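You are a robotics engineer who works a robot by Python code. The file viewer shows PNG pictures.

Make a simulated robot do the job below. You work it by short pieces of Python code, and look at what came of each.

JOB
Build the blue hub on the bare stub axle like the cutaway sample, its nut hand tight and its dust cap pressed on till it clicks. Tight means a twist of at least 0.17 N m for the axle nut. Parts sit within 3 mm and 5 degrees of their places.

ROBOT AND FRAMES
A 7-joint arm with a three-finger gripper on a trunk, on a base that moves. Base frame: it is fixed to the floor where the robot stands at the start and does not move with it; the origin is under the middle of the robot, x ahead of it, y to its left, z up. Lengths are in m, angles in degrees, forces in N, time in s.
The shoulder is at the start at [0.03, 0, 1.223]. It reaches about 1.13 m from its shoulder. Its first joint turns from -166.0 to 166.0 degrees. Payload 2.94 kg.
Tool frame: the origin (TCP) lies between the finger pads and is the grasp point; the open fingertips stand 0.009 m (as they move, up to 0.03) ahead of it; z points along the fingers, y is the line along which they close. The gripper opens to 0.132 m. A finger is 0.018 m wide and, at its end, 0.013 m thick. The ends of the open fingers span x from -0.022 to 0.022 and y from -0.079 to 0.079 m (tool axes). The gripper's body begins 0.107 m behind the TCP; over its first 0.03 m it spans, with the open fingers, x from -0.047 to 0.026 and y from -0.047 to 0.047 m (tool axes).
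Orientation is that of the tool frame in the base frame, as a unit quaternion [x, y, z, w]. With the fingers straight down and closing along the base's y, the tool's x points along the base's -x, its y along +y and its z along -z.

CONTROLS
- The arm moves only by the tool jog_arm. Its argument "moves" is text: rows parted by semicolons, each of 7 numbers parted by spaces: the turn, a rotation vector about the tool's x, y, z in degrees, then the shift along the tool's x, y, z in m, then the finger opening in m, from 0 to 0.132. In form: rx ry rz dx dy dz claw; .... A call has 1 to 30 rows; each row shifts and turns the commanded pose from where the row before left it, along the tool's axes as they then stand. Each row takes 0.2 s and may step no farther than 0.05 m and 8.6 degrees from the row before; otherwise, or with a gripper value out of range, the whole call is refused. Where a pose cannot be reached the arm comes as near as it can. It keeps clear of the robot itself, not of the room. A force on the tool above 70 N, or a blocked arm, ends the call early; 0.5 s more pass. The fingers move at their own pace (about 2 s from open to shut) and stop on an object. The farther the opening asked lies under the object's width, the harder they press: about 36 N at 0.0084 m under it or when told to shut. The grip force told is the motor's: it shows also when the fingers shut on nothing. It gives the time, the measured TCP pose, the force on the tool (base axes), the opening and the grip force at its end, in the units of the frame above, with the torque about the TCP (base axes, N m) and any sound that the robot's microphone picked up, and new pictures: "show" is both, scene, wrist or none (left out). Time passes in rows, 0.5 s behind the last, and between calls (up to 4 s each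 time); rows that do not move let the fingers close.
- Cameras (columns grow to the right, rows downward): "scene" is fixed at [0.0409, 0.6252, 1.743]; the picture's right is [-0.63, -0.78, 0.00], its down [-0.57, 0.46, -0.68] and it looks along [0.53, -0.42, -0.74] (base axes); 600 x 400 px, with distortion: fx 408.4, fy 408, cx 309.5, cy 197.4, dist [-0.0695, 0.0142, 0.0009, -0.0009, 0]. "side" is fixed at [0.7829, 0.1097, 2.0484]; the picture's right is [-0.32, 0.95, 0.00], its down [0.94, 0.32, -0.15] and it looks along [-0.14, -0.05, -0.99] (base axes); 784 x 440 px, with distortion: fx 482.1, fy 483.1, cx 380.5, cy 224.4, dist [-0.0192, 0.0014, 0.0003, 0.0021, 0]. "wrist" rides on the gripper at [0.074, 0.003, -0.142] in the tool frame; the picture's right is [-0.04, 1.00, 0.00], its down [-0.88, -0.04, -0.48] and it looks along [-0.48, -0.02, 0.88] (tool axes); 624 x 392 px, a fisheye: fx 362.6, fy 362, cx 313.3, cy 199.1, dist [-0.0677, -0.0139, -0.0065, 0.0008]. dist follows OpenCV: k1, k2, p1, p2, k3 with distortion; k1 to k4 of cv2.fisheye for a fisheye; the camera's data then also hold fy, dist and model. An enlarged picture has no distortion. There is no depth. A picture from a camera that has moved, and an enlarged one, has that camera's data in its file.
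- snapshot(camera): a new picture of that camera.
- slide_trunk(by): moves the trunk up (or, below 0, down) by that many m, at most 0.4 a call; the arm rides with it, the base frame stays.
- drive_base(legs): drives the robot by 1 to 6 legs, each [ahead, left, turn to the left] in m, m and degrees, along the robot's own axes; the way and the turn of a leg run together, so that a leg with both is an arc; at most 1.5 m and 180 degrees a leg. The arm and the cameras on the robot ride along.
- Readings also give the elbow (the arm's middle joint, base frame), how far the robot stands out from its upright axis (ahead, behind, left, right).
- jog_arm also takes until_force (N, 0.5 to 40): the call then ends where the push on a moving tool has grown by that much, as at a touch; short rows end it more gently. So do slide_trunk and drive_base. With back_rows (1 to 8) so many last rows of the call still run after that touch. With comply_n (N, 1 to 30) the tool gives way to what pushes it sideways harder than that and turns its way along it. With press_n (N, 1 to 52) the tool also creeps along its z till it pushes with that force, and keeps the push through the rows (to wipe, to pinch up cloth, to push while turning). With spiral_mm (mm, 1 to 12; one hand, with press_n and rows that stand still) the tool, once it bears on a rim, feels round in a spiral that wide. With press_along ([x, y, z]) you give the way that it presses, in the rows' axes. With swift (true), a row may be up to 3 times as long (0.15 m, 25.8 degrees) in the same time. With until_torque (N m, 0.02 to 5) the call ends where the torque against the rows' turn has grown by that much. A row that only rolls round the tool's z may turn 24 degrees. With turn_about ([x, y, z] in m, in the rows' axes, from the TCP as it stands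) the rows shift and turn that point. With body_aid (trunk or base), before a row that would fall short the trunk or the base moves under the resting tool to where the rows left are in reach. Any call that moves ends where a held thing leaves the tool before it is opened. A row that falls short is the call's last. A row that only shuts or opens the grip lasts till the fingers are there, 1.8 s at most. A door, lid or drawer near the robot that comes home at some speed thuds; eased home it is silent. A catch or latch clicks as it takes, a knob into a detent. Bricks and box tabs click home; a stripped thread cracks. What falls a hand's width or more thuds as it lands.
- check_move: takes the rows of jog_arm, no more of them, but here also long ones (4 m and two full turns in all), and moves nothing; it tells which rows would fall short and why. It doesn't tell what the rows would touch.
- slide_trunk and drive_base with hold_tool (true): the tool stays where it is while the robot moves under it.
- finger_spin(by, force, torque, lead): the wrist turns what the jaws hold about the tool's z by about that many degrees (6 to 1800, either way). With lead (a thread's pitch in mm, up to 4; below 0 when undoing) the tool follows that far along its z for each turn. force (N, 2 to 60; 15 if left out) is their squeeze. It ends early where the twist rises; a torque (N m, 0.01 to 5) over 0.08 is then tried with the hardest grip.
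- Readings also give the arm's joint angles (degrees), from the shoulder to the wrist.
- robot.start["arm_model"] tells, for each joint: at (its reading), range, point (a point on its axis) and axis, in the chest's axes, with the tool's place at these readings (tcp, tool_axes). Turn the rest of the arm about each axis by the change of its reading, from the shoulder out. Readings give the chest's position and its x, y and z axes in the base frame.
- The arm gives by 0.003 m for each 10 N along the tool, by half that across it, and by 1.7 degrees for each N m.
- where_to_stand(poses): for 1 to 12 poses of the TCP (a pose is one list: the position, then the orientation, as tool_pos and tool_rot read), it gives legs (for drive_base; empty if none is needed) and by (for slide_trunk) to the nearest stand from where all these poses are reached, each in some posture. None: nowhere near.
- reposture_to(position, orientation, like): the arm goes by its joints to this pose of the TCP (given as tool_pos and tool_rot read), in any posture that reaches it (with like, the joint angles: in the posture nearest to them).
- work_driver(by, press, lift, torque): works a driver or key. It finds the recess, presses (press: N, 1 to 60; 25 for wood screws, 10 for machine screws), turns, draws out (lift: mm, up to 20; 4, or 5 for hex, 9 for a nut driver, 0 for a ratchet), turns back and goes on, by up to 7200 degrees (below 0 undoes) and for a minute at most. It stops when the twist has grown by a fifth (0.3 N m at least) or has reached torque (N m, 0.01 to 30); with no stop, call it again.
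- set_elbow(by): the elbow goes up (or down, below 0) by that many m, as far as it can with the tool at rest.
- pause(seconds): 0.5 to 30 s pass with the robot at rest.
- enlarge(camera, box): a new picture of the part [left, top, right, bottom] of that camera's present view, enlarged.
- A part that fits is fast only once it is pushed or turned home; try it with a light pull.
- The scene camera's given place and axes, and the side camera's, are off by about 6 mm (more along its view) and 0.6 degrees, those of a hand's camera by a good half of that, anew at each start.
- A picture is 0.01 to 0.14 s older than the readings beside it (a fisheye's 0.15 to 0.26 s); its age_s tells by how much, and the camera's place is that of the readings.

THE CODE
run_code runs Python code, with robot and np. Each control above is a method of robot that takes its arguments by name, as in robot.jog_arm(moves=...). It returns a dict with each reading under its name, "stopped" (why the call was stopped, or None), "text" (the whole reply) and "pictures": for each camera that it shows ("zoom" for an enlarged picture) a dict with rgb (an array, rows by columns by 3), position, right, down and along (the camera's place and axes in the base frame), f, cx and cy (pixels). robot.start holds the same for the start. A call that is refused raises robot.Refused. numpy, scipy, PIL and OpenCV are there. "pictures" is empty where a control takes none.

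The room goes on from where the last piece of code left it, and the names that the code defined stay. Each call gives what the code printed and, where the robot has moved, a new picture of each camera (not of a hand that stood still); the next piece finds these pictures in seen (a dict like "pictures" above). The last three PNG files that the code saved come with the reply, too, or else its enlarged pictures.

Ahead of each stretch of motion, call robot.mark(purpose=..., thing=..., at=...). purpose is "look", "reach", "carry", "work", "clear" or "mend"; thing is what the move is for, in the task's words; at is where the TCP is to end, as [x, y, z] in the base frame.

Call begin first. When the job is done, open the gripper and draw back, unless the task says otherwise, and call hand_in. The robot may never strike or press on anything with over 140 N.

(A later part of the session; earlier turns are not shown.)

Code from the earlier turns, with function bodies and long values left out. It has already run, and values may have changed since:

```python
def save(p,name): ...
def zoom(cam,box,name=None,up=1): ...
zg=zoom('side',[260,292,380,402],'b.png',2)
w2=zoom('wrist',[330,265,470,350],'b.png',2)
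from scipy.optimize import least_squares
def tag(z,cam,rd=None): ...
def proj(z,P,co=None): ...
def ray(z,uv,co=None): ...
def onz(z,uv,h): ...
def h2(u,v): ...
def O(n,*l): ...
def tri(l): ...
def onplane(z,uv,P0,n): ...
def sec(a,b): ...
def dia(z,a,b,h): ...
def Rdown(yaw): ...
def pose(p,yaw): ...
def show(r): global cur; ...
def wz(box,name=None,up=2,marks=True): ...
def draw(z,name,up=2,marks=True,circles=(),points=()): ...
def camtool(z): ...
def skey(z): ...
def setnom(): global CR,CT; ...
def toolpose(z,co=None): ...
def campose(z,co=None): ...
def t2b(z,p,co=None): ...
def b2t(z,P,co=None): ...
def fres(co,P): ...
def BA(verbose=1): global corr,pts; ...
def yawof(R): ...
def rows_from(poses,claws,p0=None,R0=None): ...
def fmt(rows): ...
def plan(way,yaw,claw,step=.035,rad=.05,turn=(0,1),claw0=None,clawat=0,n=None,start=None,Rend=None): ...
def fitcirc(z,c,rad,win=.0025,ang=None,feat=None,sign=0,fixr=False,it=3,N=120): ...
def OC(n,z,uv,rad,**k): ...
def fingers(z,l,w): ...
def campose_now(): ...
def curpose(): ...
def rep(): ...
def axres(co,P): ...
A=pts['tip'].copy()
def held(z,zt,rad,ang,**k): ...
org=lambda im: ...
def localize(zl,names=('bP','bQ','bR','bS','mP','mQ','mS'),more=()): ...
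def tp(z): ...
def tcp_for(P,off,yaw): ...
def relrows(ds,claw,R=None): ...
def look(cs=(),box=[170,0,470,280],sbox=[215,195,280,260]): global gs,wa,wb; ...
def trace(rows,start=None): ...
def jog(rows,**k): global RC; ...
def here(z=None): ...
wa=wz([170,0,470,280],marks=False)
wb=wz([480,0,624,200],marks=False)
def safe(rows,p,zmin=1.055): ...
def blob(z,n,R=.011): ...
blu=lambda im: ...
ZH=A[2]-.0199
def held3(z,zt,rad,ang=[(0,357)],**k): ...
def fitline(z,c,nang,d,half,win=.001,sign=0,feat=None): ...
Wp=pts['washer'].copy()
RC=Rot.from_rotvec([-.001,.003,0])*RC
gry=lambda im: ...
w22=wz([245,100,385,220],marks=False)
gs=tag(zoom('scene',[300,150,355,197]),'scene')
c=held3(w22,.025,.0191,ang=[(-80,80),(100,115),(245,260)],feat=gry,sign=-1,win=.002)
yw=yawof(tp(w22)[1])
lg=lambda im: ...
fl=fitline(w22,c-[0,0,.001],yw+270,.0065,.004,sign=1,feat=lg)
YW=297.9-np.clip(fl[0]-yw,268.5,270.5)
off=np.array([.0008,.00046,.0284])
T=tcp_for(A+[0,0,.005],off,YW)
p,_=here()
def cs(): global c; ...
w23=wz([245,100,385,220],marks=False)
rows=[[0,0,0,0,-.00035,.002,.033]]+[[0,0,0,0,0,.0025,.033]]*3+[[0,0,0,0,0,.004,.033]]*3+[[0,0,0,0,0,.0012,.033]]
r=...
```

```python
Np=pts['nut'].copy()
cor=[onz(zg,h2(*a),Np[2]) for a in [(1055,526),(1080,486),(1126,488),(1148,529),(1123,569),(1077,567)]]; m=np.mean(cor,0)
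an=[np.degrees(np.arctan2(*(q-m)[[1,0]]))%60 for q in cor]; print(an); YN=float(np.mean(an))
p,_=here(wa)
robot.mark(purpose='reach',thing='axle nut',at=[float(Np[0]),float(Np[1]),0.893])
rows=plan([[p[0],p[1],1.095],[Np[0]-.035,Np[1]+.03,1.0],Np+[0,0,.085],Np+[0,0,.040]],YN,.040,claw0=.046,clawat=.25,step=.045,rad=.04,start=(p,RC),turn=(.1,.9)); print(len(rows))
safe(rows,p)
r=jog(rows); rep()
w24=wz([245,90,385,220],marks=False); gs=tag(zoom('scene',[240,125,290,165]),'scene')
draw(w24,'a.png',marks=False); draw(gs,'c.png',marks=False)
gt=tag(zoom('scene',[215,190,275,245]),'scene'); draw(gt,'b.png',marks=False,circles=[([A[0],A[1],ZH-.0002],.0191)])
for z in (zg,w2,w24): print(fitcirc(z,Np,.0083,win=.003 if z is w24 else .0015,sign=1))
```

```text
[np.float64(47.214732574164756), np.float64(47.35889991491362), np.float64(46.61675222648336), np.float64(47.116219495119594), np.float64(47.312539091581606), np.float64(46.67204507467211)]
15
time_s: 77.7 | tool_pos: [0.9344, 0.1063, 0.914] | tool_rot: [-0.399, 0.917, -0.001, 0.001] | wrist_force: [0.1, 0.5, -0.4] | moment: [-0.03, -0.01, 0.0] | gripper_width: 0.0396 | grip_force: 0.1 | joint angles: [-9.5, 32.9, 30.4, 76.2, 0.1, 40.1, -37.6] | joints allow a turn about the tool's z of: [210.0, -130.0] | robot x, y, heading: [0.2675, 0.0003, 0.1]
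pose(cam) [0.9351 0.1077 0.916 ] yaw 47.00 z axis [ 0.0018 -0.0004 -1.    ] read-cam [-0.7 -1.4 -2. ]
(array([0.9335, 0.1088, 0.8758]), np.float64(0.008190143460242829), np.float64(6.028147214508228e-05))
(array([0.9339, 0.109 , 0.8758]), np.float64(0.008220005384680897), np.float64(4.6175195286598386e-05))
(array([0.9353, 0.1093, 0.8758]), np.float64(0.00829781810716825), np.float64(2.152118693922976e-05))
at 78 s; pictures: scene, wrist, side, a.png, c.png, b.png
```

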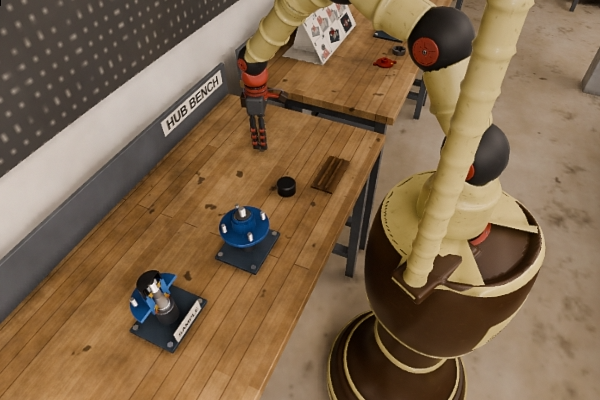

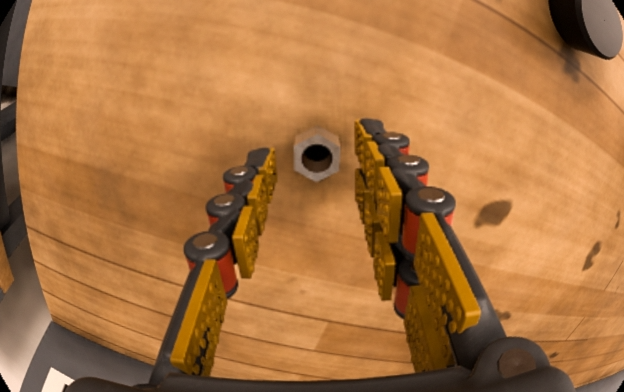

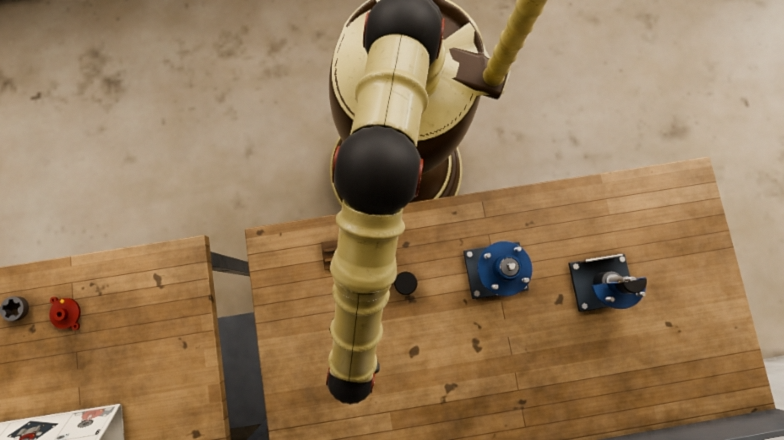

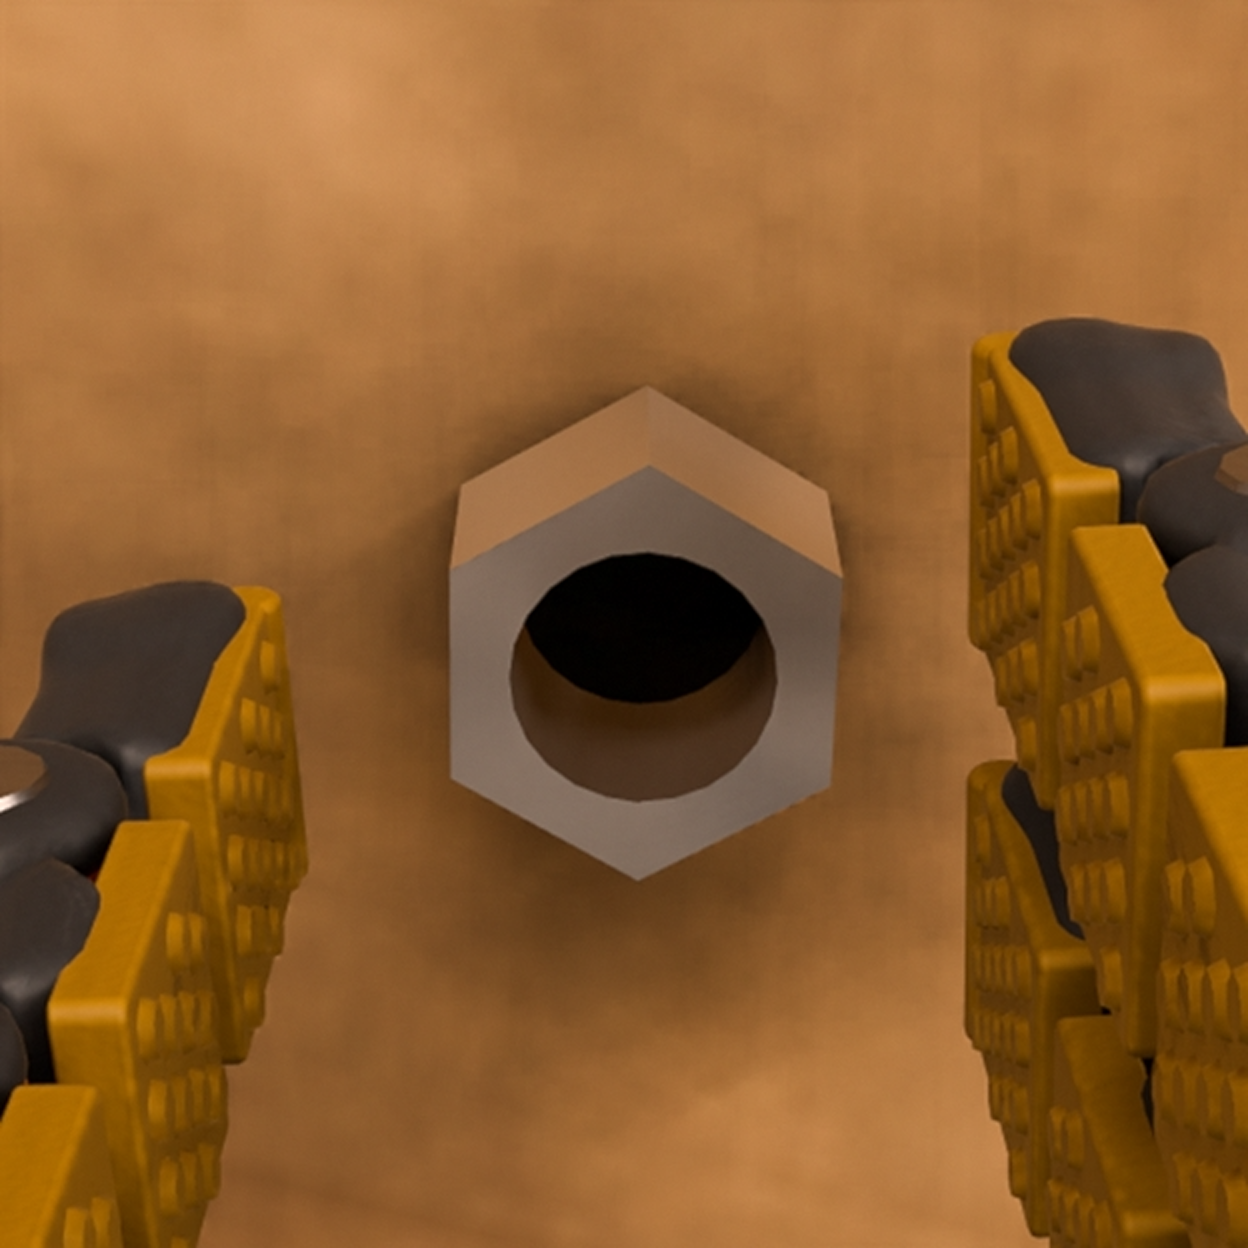

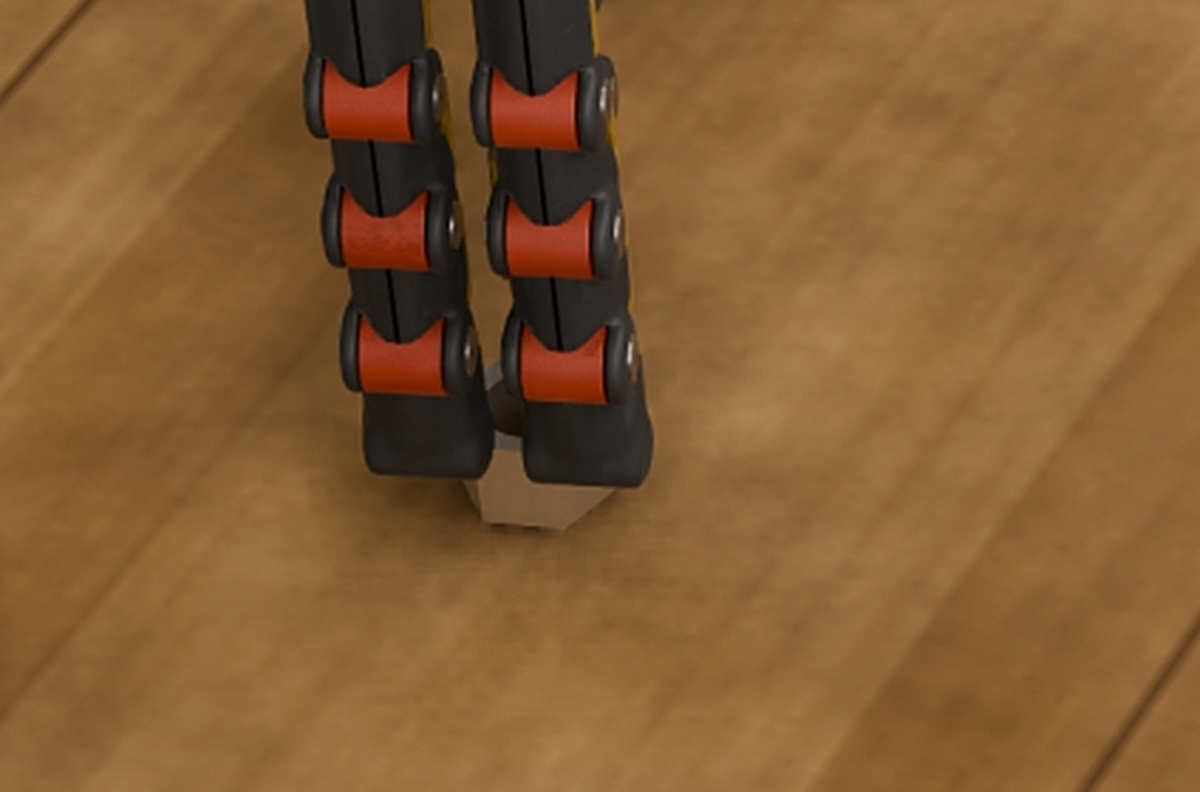

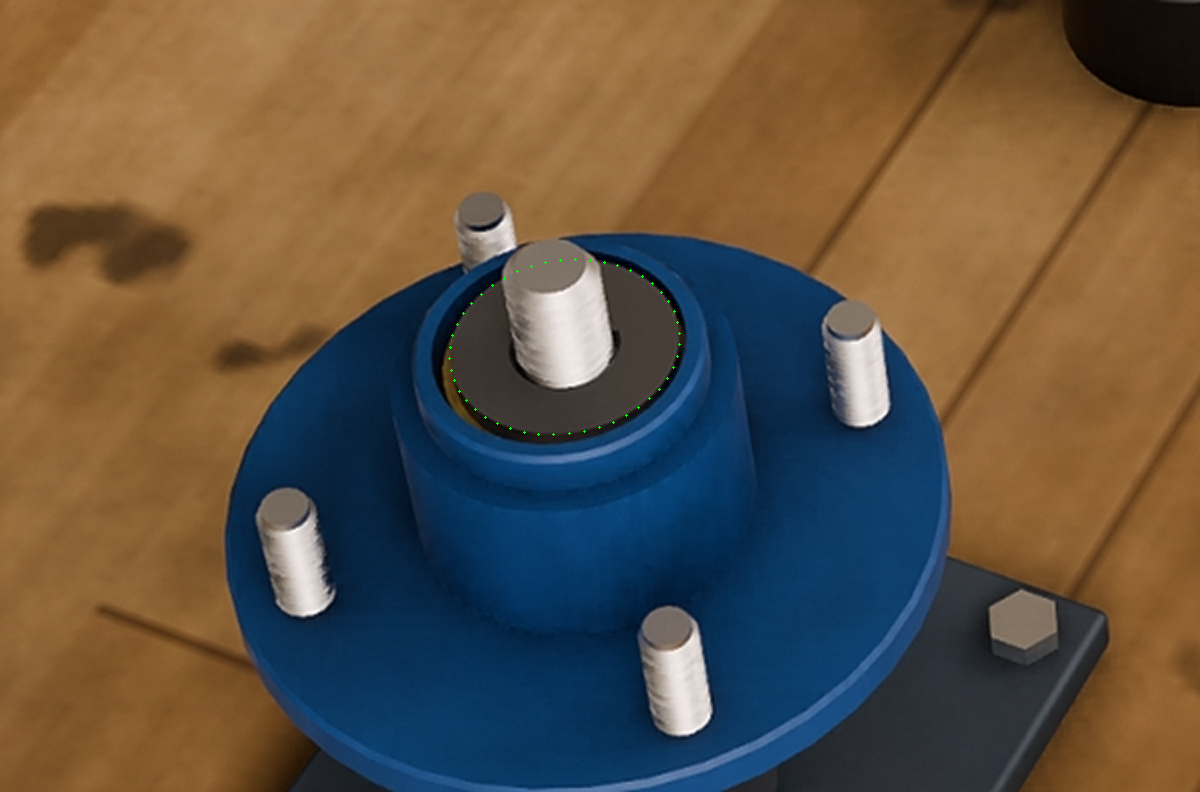

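```python
def hexfit(z,top,bot=(),af=.024,z0=.04):
    Rr=af/np.sqrt(3)
    def P(x,k,dz=0): a=np.radians(x[3]+60*k); return t2b(z,(x[0]+Rr*np.cos(a),x[1]+Rr*np.sin(a),x[2]+dz))
    def f(x): return np.r_[np.concatenate([proj(z,P(x,k))-h2(*uv) for k,uv in top]+[proj(z,P(x,k,x[4]))-h2(*uv) for k,uv in bot]),(x[4]-.0157)*10]
    s=least_squares(f,[0,0,z0,0,.0157],x_scale=[1e-3,1e-3,1e-3,1,1e-3]); print('hex',s.x*[1e3,1e3,1e3,1,1e3],s.fun.round(1)); return s.x
x=hexfit(w24,list(enumerate([(649,465),(842,577),(831,784),(638,881),(451,778),(449,570)])),[(0,(647,386)),(1,(827,491)),(5,(460,484))])
xf=fingers(w24,[((.009,-1),(281,587)),((-.009,-1),(310,878)),((.022,1),(971,337)),((.004,1),(969,647)),((-.004,1),(967,766)),((-.022,1),(965,1035))],.0396)
assert abs(x[2]-.040)<.003
d=np.array([x[0]-.0004,x[1]-.0002,x[2]-.018])
rows=[[0,0,0]+list(d*k)+[.040] for k in (.35,.4,.25)]+[[0,0,0,0,0,0,.018]]*2
r=jog(rows); rep()
w25=wz([245,100,385,220],marks=False); draw(w25,'a.png',marks=False)
```

```text
hex [-1.0201  1.0372 39.4481  3.5984 16.0744] [-0.2 -0.5  0.2  0.1 -0.2  0.5  0.1 -0.3 -0.1  0.1  0.1  0.1 -0.3 -0.5 -0.2  0.2  0.5  0.4  0. ]
half width, tip z, y off [19.971  30.4855  0.2812] [ 0.1  2.5 -0.2 -3.5  0.6  2.6 -0.2 -1.3  0.1  1.8 -0.5 -1. ]
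time_s: 79.9 | tool_pos: [0.934, 0.1083, 0.8934] | tool_rot: [-0.399, 0.917, -0.002, 0.0] | wrist_force: [-0.2, 0.3, 0.1] | mean force: [0.27, -0.07, 0.14] | moment: [-0.02, -0.01, -0.02] | gripper_width: 0.024 | grip_force: 21.0 | joint angles: [-9.7, 34.8, 30.9, 75.3, 0.0, 38.7, -37.3] | joints allow a turn about the tool's z of: [210.0, -130.0] | robot x, y, heading: [0.2675, 0.0003, 0.1]
pose(cam) [0.9347 0.1096 0.8944] yaw 47.13 z axis [ 0.0017  0.0002 -1.    ] read-cam [-0.7 -1.3 -1. ]
at 80 s; pictures: scene, wrist, side, a.png
```

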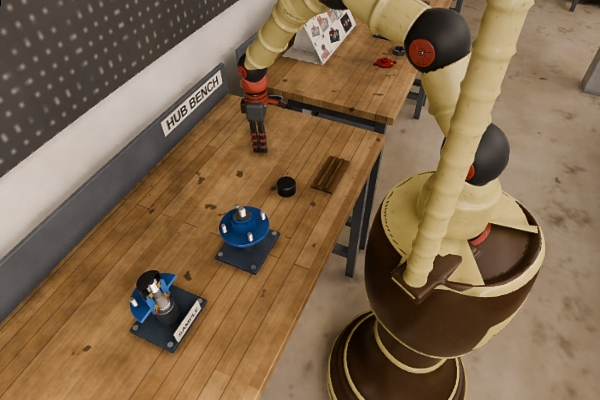

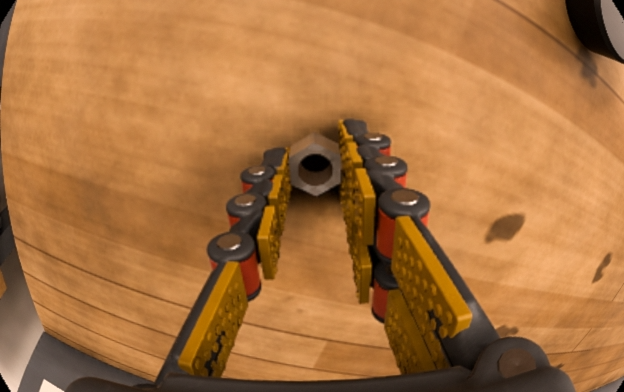

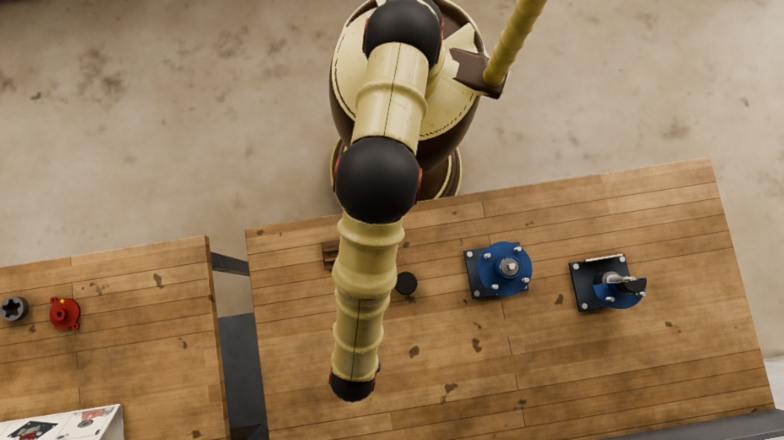

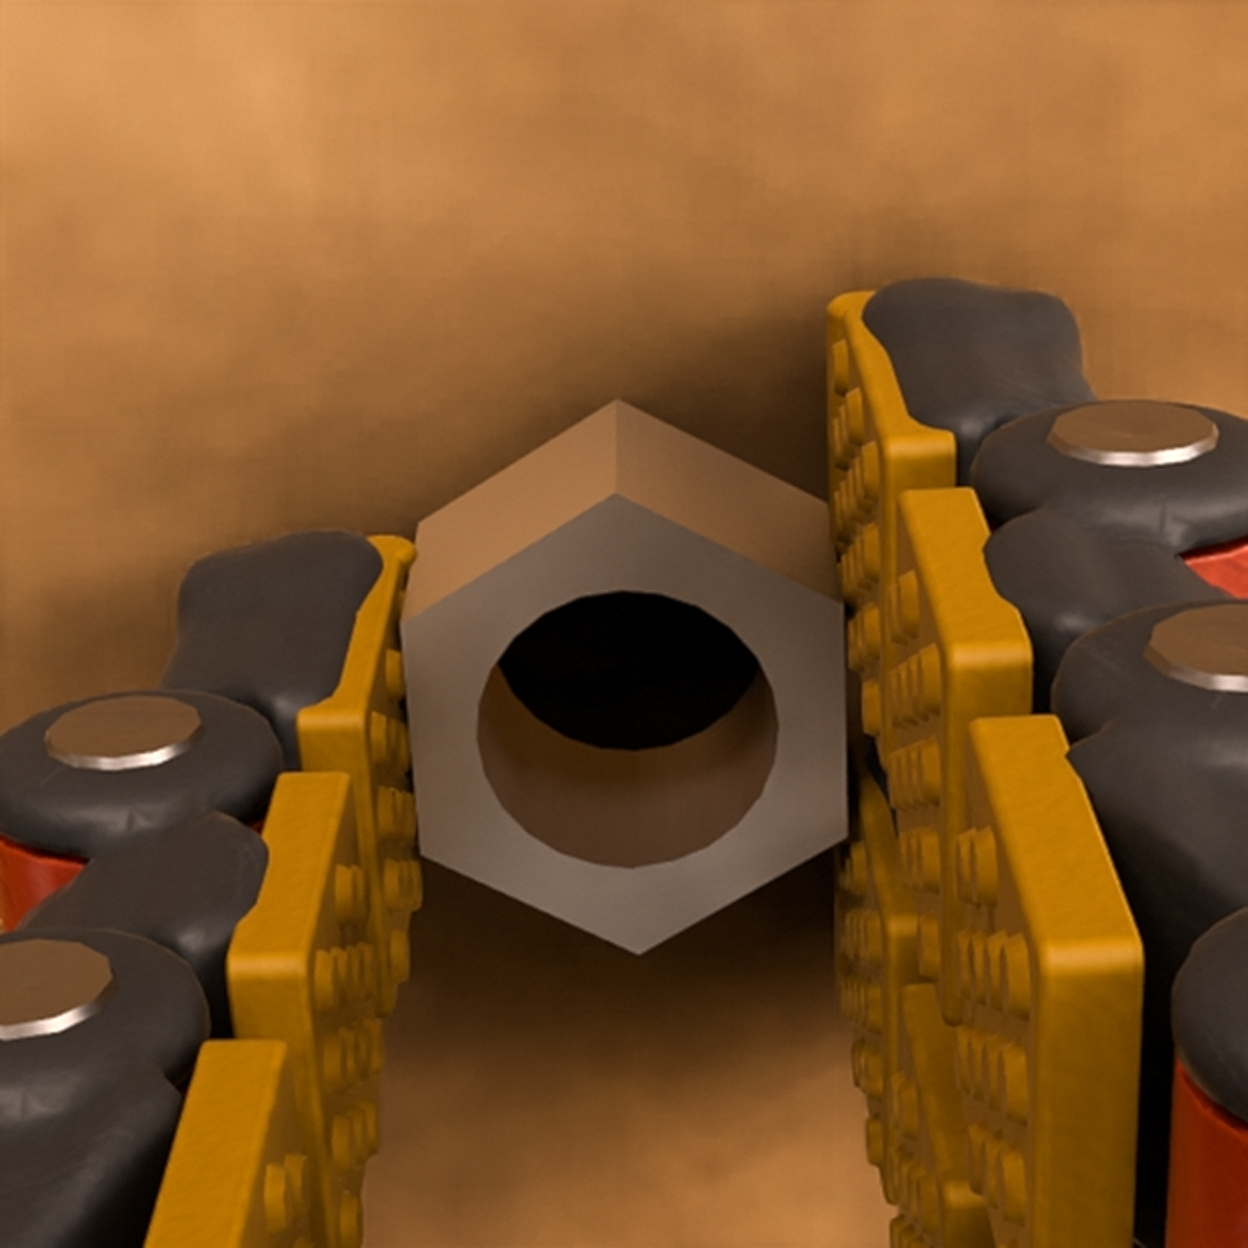

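```python
xn=hexfit(w25,list(enumerate([(617,493),(843,604),(847,836),(639,955),(421,853),(403,624)])),[(0,(617,399)),(5,(418,523))],z0=.018)
xf=fingers(w25,[((.009,-1),(416,537)),((.022,1),(828,295))],.024)
offn=np.array([xn[0],xn[1],xn[2]+.016]); Y0=195
T=tcp_for(A+[0,0,.005],offn,Y0)
robot.mark(purpose='carry',thing='axle nut',at=[float(T[0]),float(T[1]),float(T[2]-.007)])
p,_=here()
rows=plan([[p[0],p[1],.98],[T[0]+.055,T[1]-.045,1.088],[T[0],T[1],1.088],T],Y0,.018,step=.042,start=(p,RC),turn=(.03,.95)); print(len(rows))
ck=robot.check_move(moves=fmt(rows))['text']; print(ck); assert 'every row is in reach' in ck
r=jog(rows); rep()
def look(cs=(),box=[170,0,470,280],sbox=[215,195,280,260]):
    global wa,wb,wc,gs
    wa=wz(box,marks=False); wb=wz([470,0,624,260],marks=False); wc=wz([0,0,170,300],marks=False)
    localize([wa,wb,wc]); gs=tag(zoom('scene',sbox),'scene')
    cs=cs() if callable(cs) else cs
    draw(wa,'a.png',marks=False,circles=cs); draw(gs,'c.png',marks=False,circles=cs)
def cs():
    global c
    c=t2b(wa,xn[:3]); print('nut top',c,'bottom',t2b(wa,offn))
    return [(c,.0083),(A,.006),([A[0],A[1],ZH-.0002],.0191)]
look(cs,box=[200,0,440,230],sbox=[215,180,280,245]); print(A)
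w26=wz([245,90,385,210],marks=False); draw(w26,'b.png',marks=False,circles=cs())
```

```text
hex [ 1.707   0.1932 18.3723 -0.1384 15.84  ] [-0.1 -0.   0.7  0.6  0.1 -0.1 -0.  -0.9  0.1  0.2 -0.7  0.2 -0.1  0.2  0.1 -0.2  0. ]
half width, tip z, y off [11.9652 30.9615  0.2273] [-0.  -0.6  0.   0.8]
26
every row is in reach
time_s: 85.4 | tool_pos: [0.6252, 0.357, 1.0512] | tool_rot: [0.992, 0.13, -0.001, 0.002] | wrist_force: [-0.6, -0.5, -0.2] | moment: [0.03, -0.01, -0.05] | gripper_width: 0.024 | grip_force: 21.2 | joint angles: [-47.3, 2.7, 33.0, 102.6, -0.2, 41.6, -147.5] | joints allow a turn about the tool's z of: [320.0, -20.0] | robot x, y, heading: [0.2675, 0.0003, 0.1]
pose(cam) [0.6259 0.3573 1.0538] yaw -165.05 z axis [ 0.0012 -0.0022 -1.    ] read-cam [-0.7 -0.3 -2.6]
loc ['bR', 'bS', 'bS', 'bS', 'mP', 'mQ', 'mS'] [ 1.   1.1 -0.5 -0.8  0.1  0.3  0.3  0.3 -0.   0.6 -0.8 -0.2 -0.4 -0.2] corr [-1.56 -1.27  0.64] [0.03 0.14 0.09] pose [0.6243 0.3561 1.0544] yaw -164.96 [-0.0012 -0.0017 -1.    ]
nut top [0.626  0.3563 1.036 ] bottom [0.626  0.3563 1.02  ]
[0.6294 0.3563 1.0143]
nut top [0.626  0.3563 1.036 ] bottom [0.626  0.3563 1.02  ]
at 85 s; pictures: scene, wrist, side, a.png, c.png, b.png
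```

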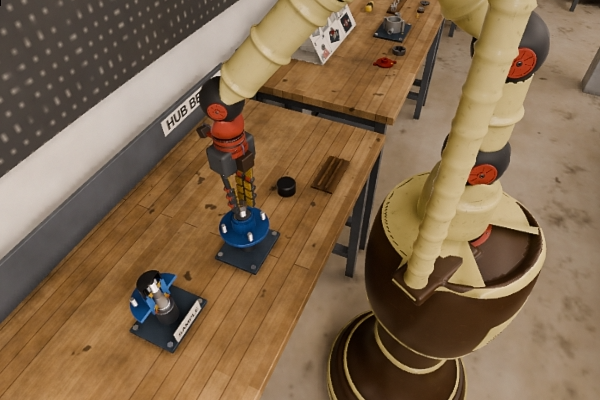

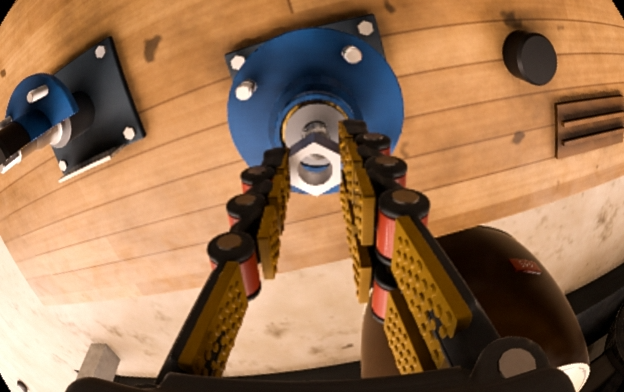

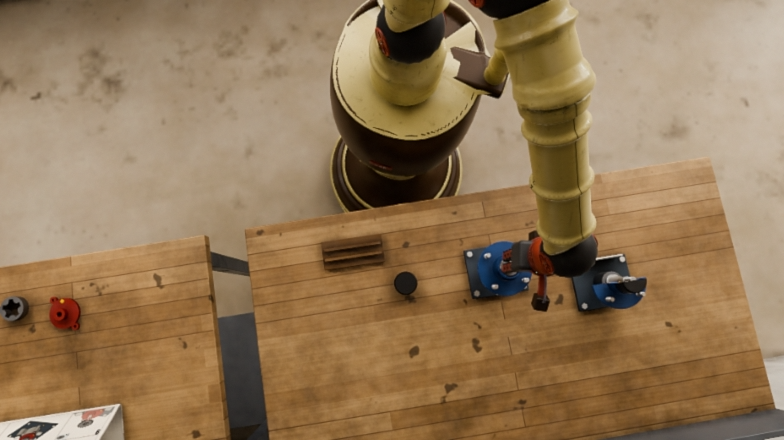

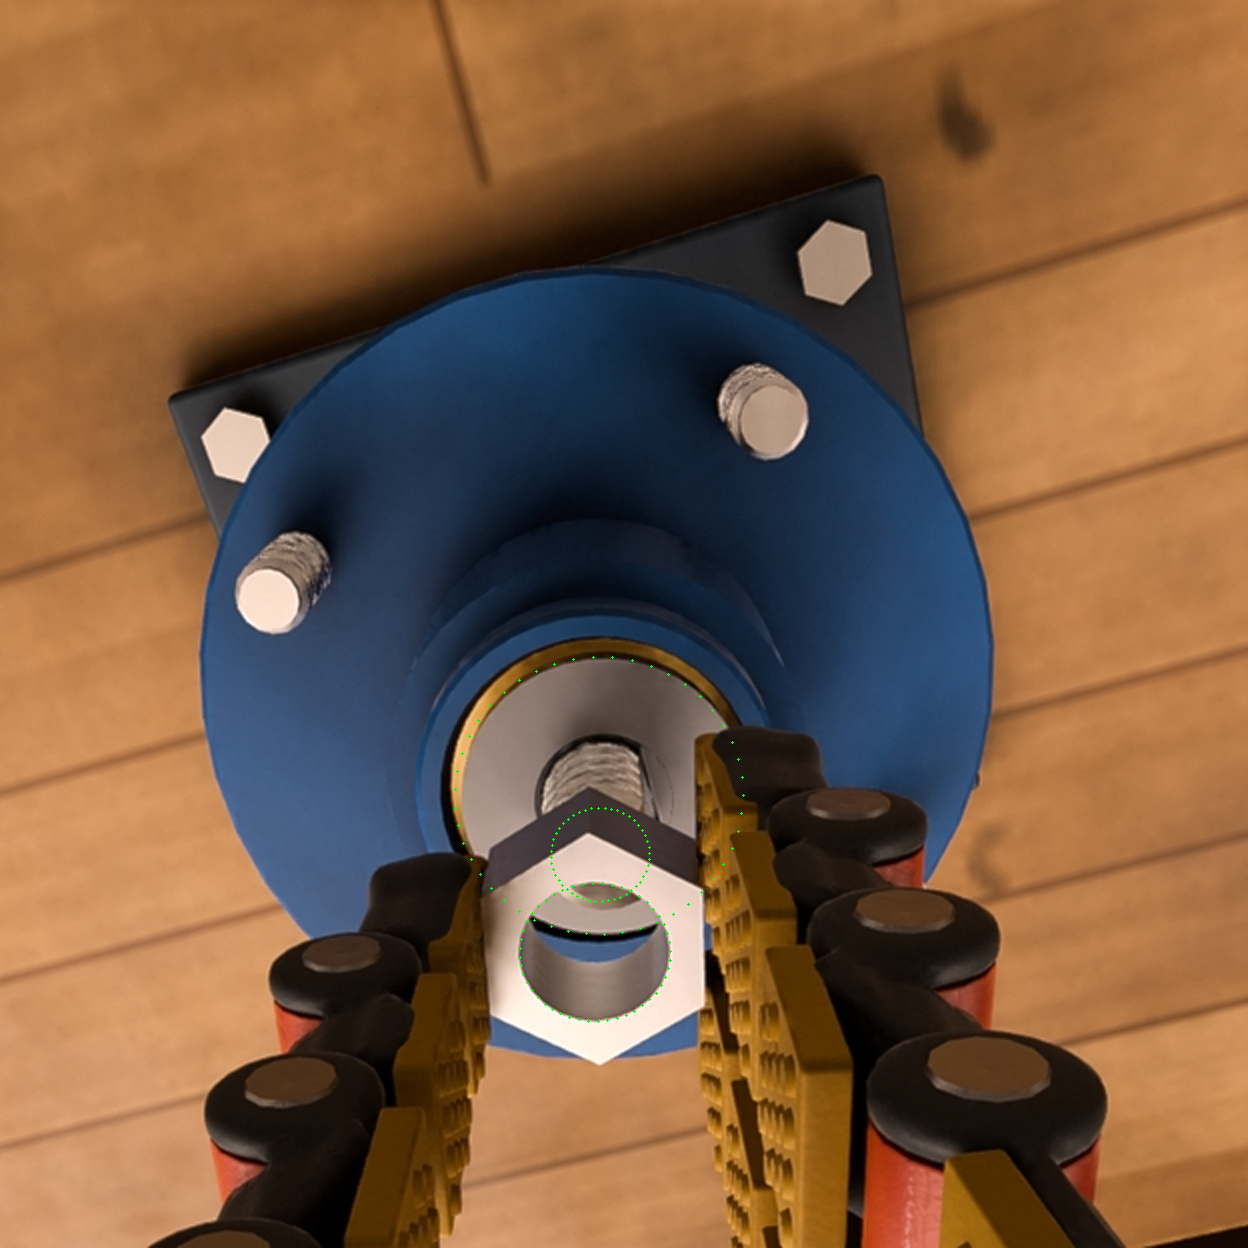

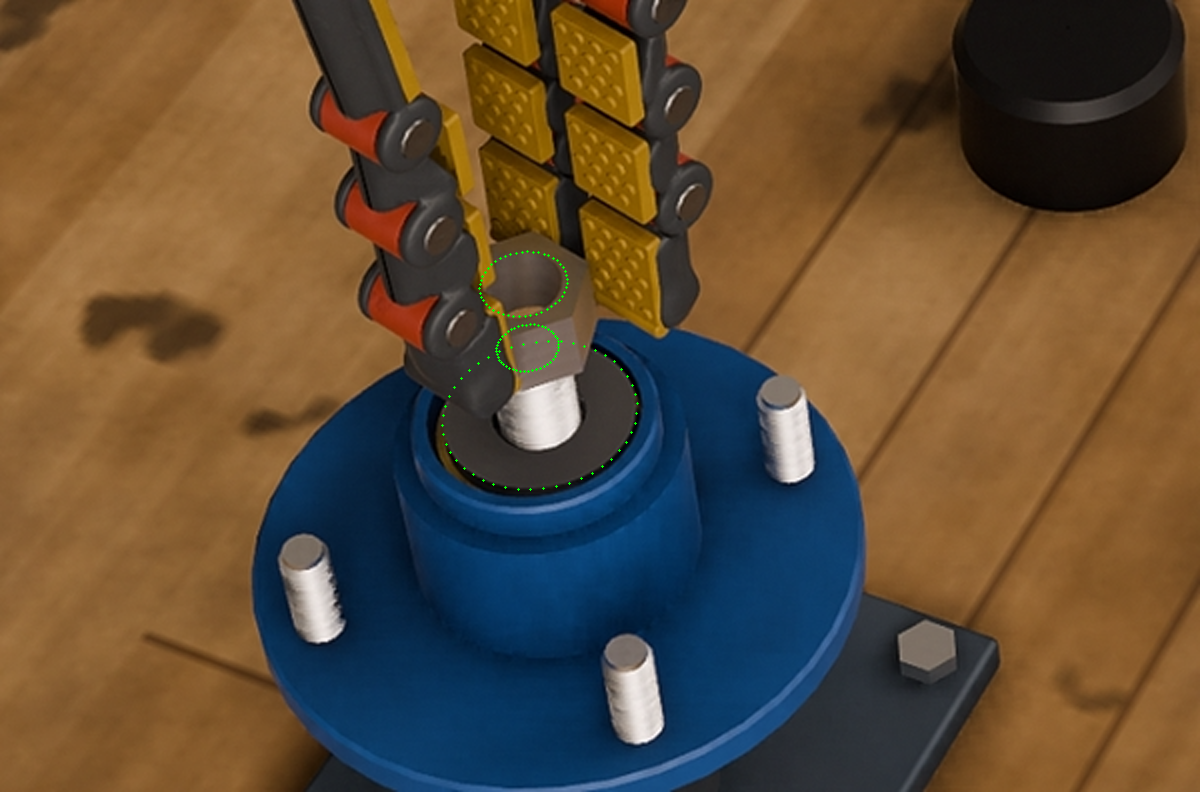

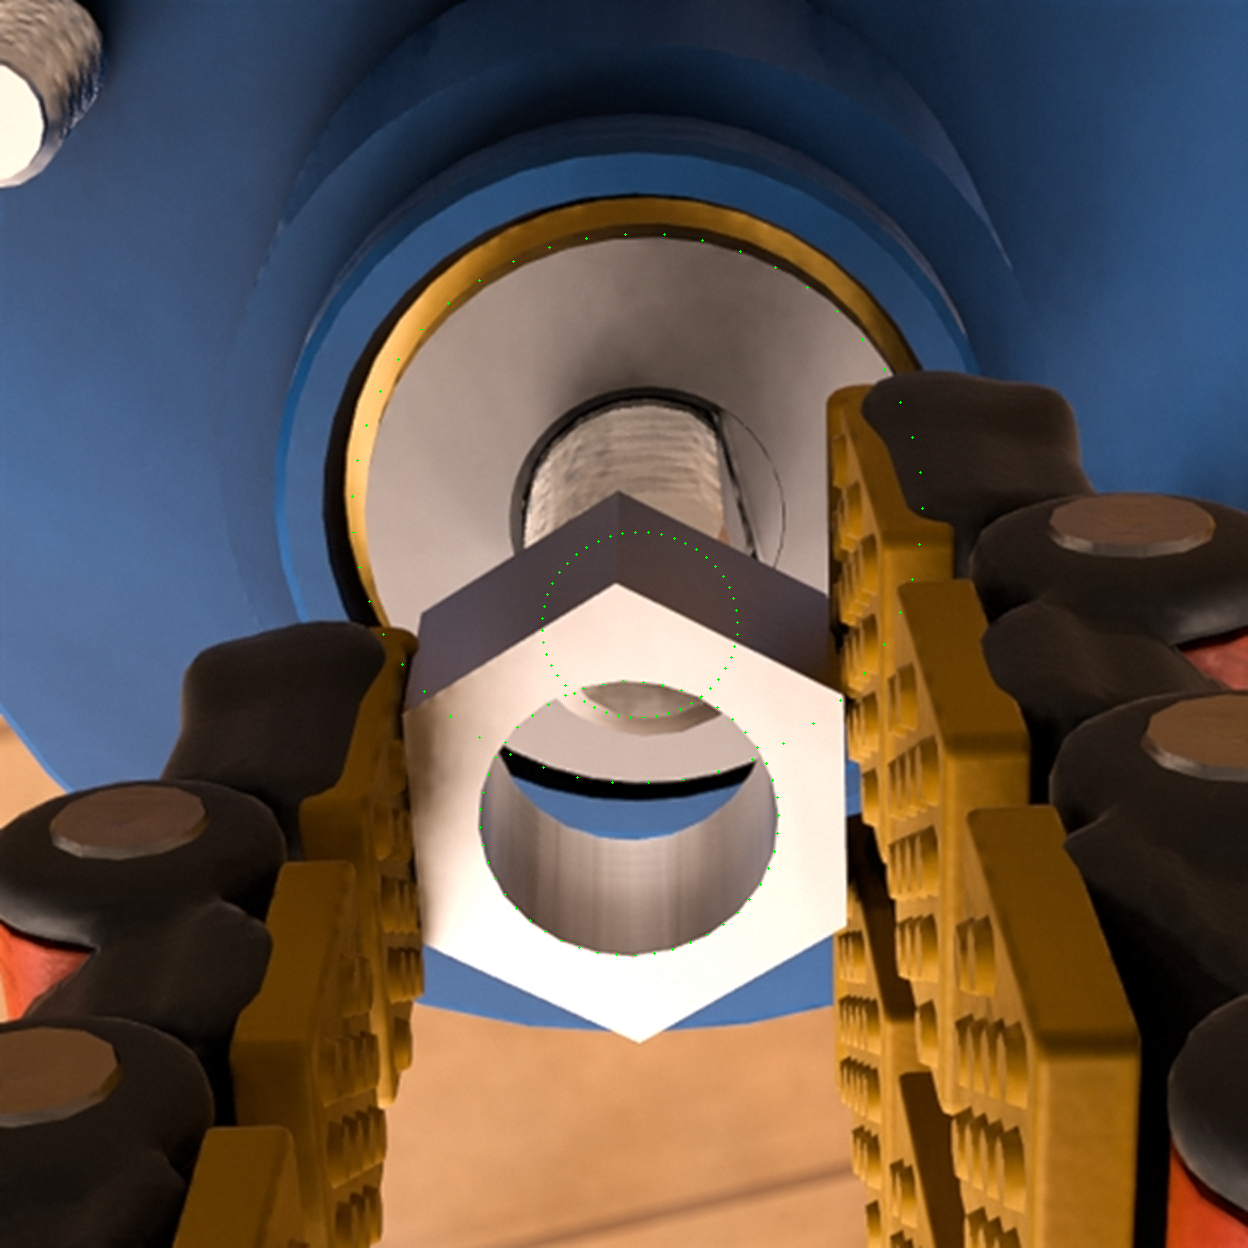

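```python
rows=relrows([[.002,0,-.0015],[.0012,0,-.002]],.018,RC)
r=jog(rows)
look(cs,box=[200,0,440,230],sbox=[215,180,280,245]); d=A-t2b(wa,offn); print(d)
if np.linalg.norm(d[:2])<.0018:
    rows=relrows([[d[0]*.8,d[1]*.8,-.001]]+[[0,0,-.0015]]*6,.018,RC)
    r=jog(rows,until_force=5); rep()
    look(cs,box=[200,0,440,230],sbox=[215,180,280,245])
```

```text
time_s: 86.3 | tool_pos: [0.6293, 0.356, 1.0495] | tool_rot: [0.992, 0.13, 0.002, -0.001] | wrist_force: [-0.4, 0.1, -0.9] | moment: [-0.01, 0.0, 0.0] | gripper_width: 0.024 | grip_force: 21.0 | joint angles: [-47.0, 2.9, 33.2, 102.4, -0.1, 40.9, -148.0] | joints allow a turn about the tool's z of: [320.0, -20.0] | robot x, y, heading: [0.2675, 0.0003, 0.1]
loc ['bR', 'bS', 'bS', 'bS', 'mP', 'mQ', 'mS'] [ 0.8  0.8 -1.  -0.5 -0.1  0.   0.1  0.   0.1  0.3 -0.4 -0.5  0.7 -0.1] corr [-2.64 -0.14 -1.71] [-0.05  0.16  0.14] pose [0.6279 0.3556 1.0494] yaw -164.97 [ 0.003   0.0033 -1.    ]
nut top [0.6297 0.3559 1.031 ] bottom [0.6297 0.356  1.015 ]
[-0.0003  0.0004 -0.0008]
time_s: 88.0 | tool_pos: [0.6297, 0.3556, 1.0385] | tool_rot: [0.992, 0.13, 0.002, 0.0] | wrist_force: [-1.2, -1.0, 0.1] | moment: [-0.04, 0.02, 0.03] | gripper_width: 0.024 | grip_force: 21.1 | joint angles: [-47.0, 3.8, 33.8, 102.2, -0.1, 39.9, -148.0] | joints allow a turn about the tool's z of: [320.0, -20.0] | robot x, y, heading: [0.2675, 0.0003, 0.1]
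pose(cam) [0.6306 0.3575 1.039 ] yaw -165.08 z axis [ 0.0034  0.0016 -1.    ] read-cam [-0.9 -1.9 -0.5]
loc ['bR', 'bS', 'bS', 'bS', 'mP', 'mQ', 'mS'] [ 1.   1.4 -0.4 -0.7  0.2  0.   0.3  0.1 -0.3  0.5 -0.9 -0.3 -0.4 -0.1] corr [-2.84 -1.62  1.2 ] [0.05 0.18 0.1 ] pose [0.6278 0.3559 1.0402] yaw -164.98 [ 0.0004  0.0026 -1.    ]
nut top [0.6295 0.3562 1.0219] bottom [0.6295 0.3563 1.0059]
at 88 s; pictures: scene, wrist, side, a.png, c.png
```

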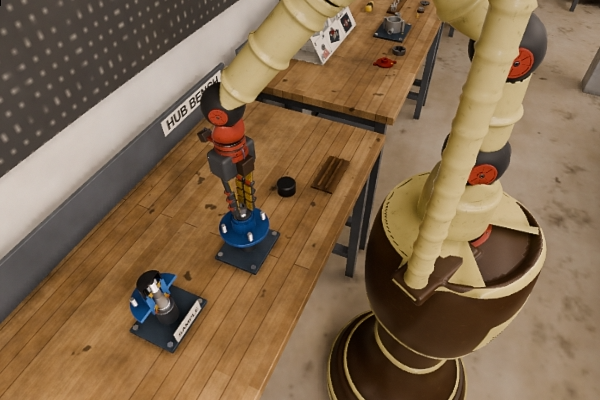

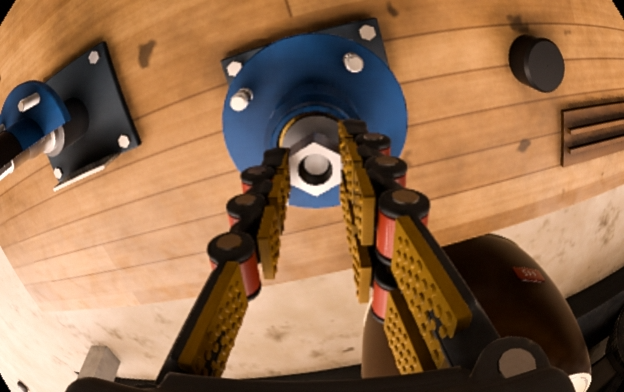

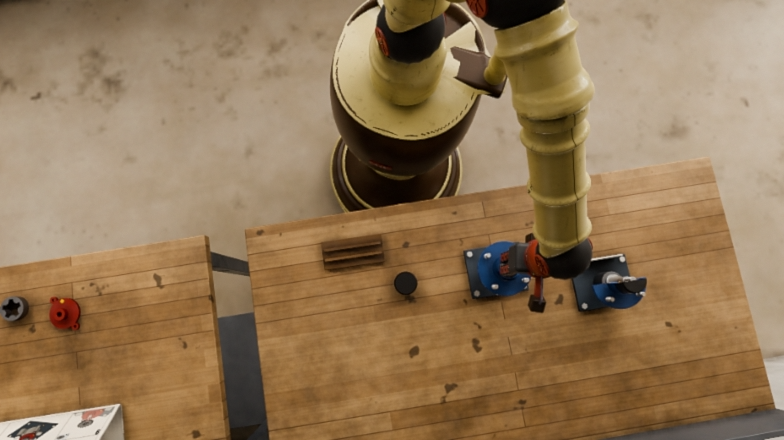

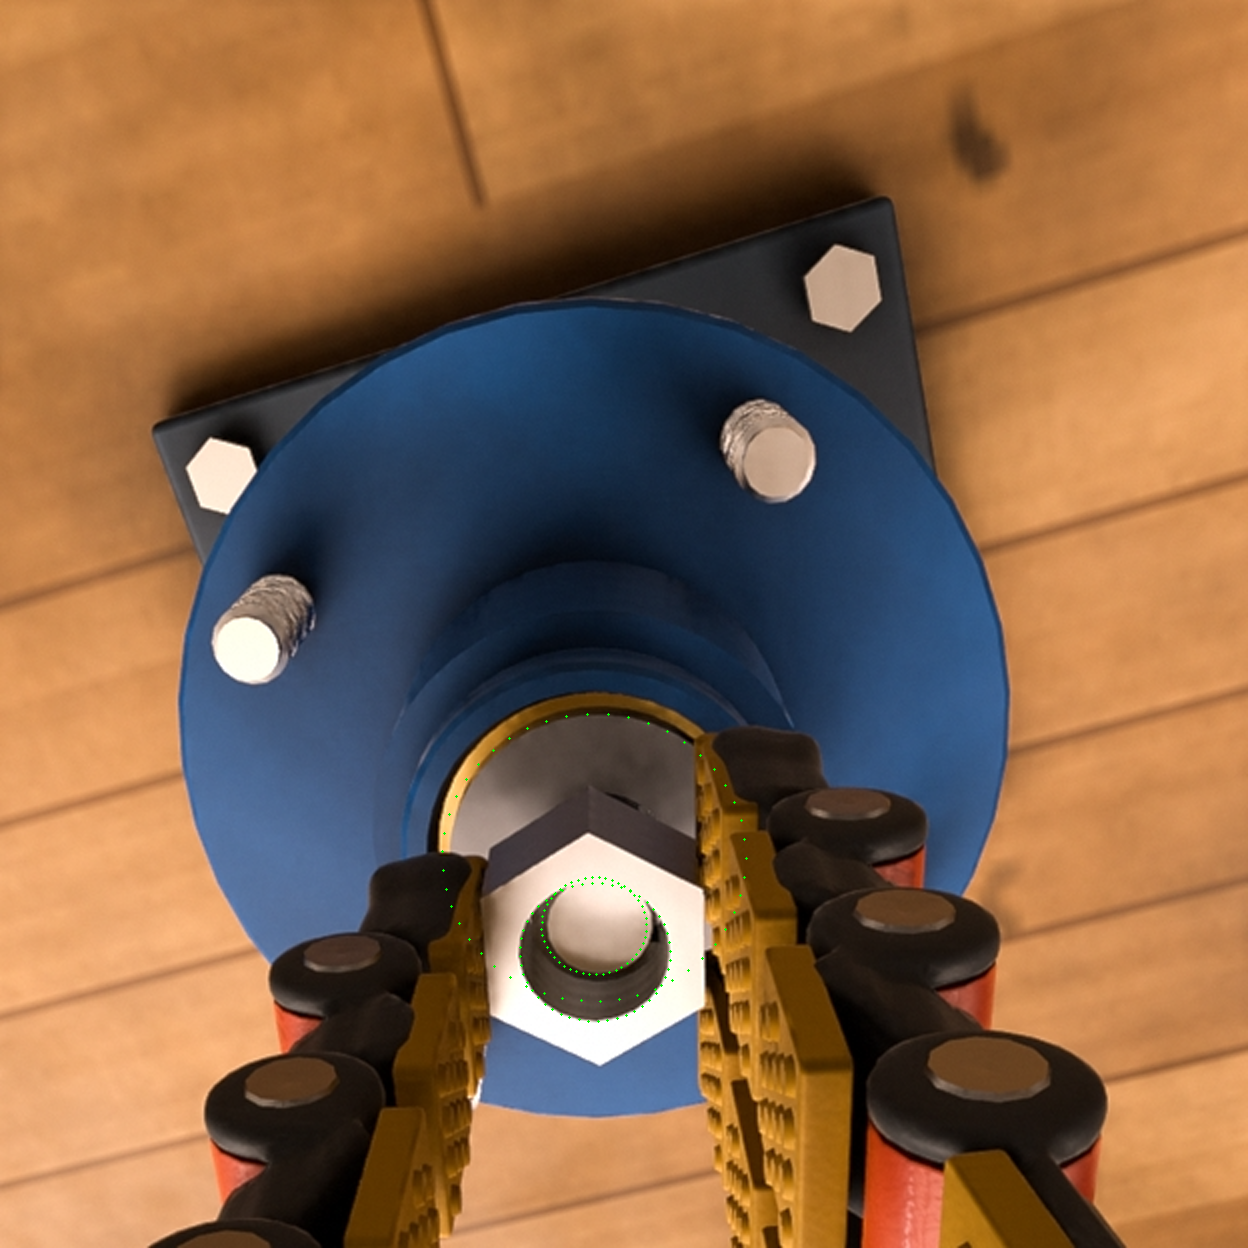

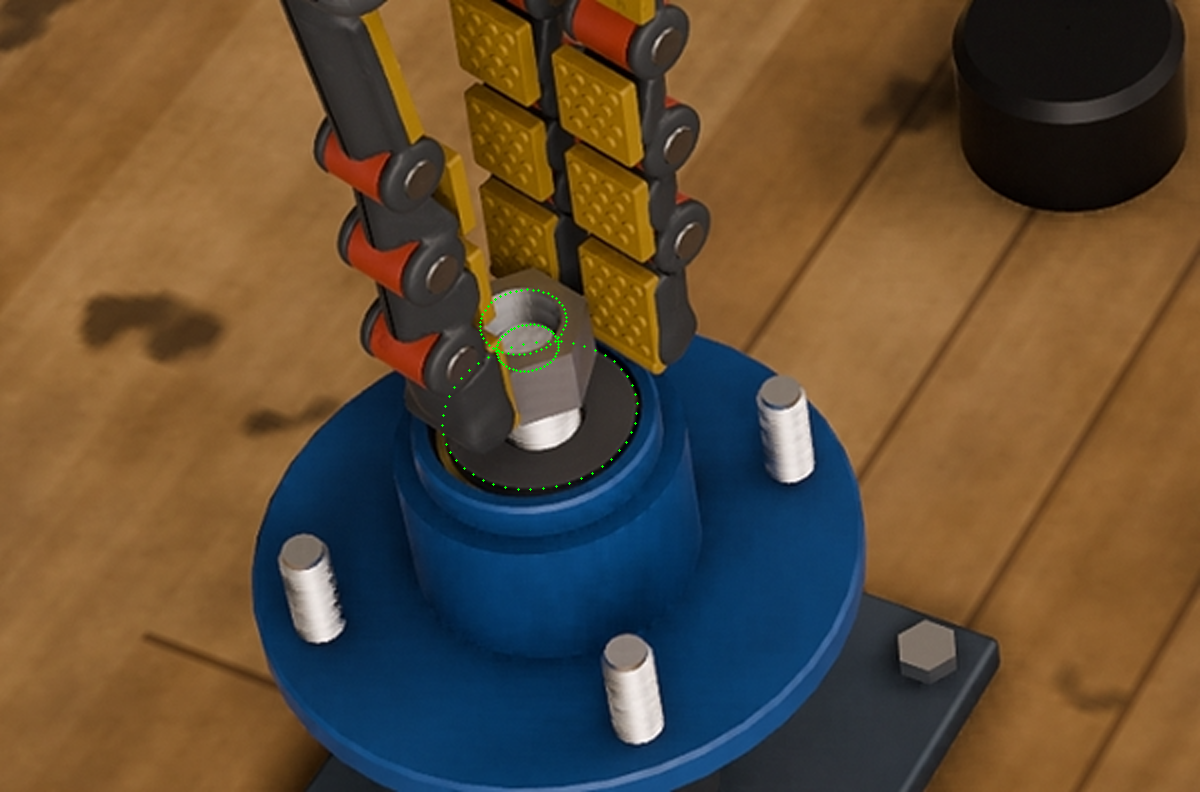

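```python
rows=relrows([[0,0,-.0015]]*9,.018,RC)
r=jog(rows,until_force=4); rep()
look(cs,box=[200,0,440,230],sbox=[215,180,280,245])
```

```text
time_s: 89.5 | tool_pos: [0.6281, 0.3559, 1.0325] | tool_rot: [0.992, 0.129, -0.001, 0.004] | wrist_force: [-1.3, -1.1, -3.6] | moment: [-0.07, 0.0, -0.03] | gripper_width: 0.024 | grip_force: 21.7 | joint angles: [-47.1, 4.3, 34.0, 102.0, -0.5, 39.7, -147.5] | joints allow a turn about the tool's z of: [320.0, -20.0] | robot x, y, heading: [0.2675, 0.0003, 0.1] | stopped in row 5: the force on the tool changed by as much as was asked; the commanded pose now lies on the row's line, as far along as the tool got
pose(cam) [0.6294 0.357  1.0344] yaw -165.06 z axis [ 0.0015 -0.0054 -1.    ] read-cam [-1.3 -1.1 -1.9]
loc ['bR', 'bS', 'bS', 'bS', 'mP', 'mQ', 'mS'] [ 1.3  1.2 -0.8 -0.7  0.2  0.2  0.1  0.2 -0.2  0.3 -0.7 -0.4 -0.1 -0.3] corr [-1.82 -1.48 -0.3 ] [-0.01  0.14  0.07] pose [0.6276 0.3555 1.0341] yaw -164.98 [-0.001  -0.0056 -1.    ]
nut top [0.6293 0.3557 1.0157] bottom [0.6293 0.3556 0.9997]
at 90 s; pictures: scene, wrist, side, a.png, c.png
```

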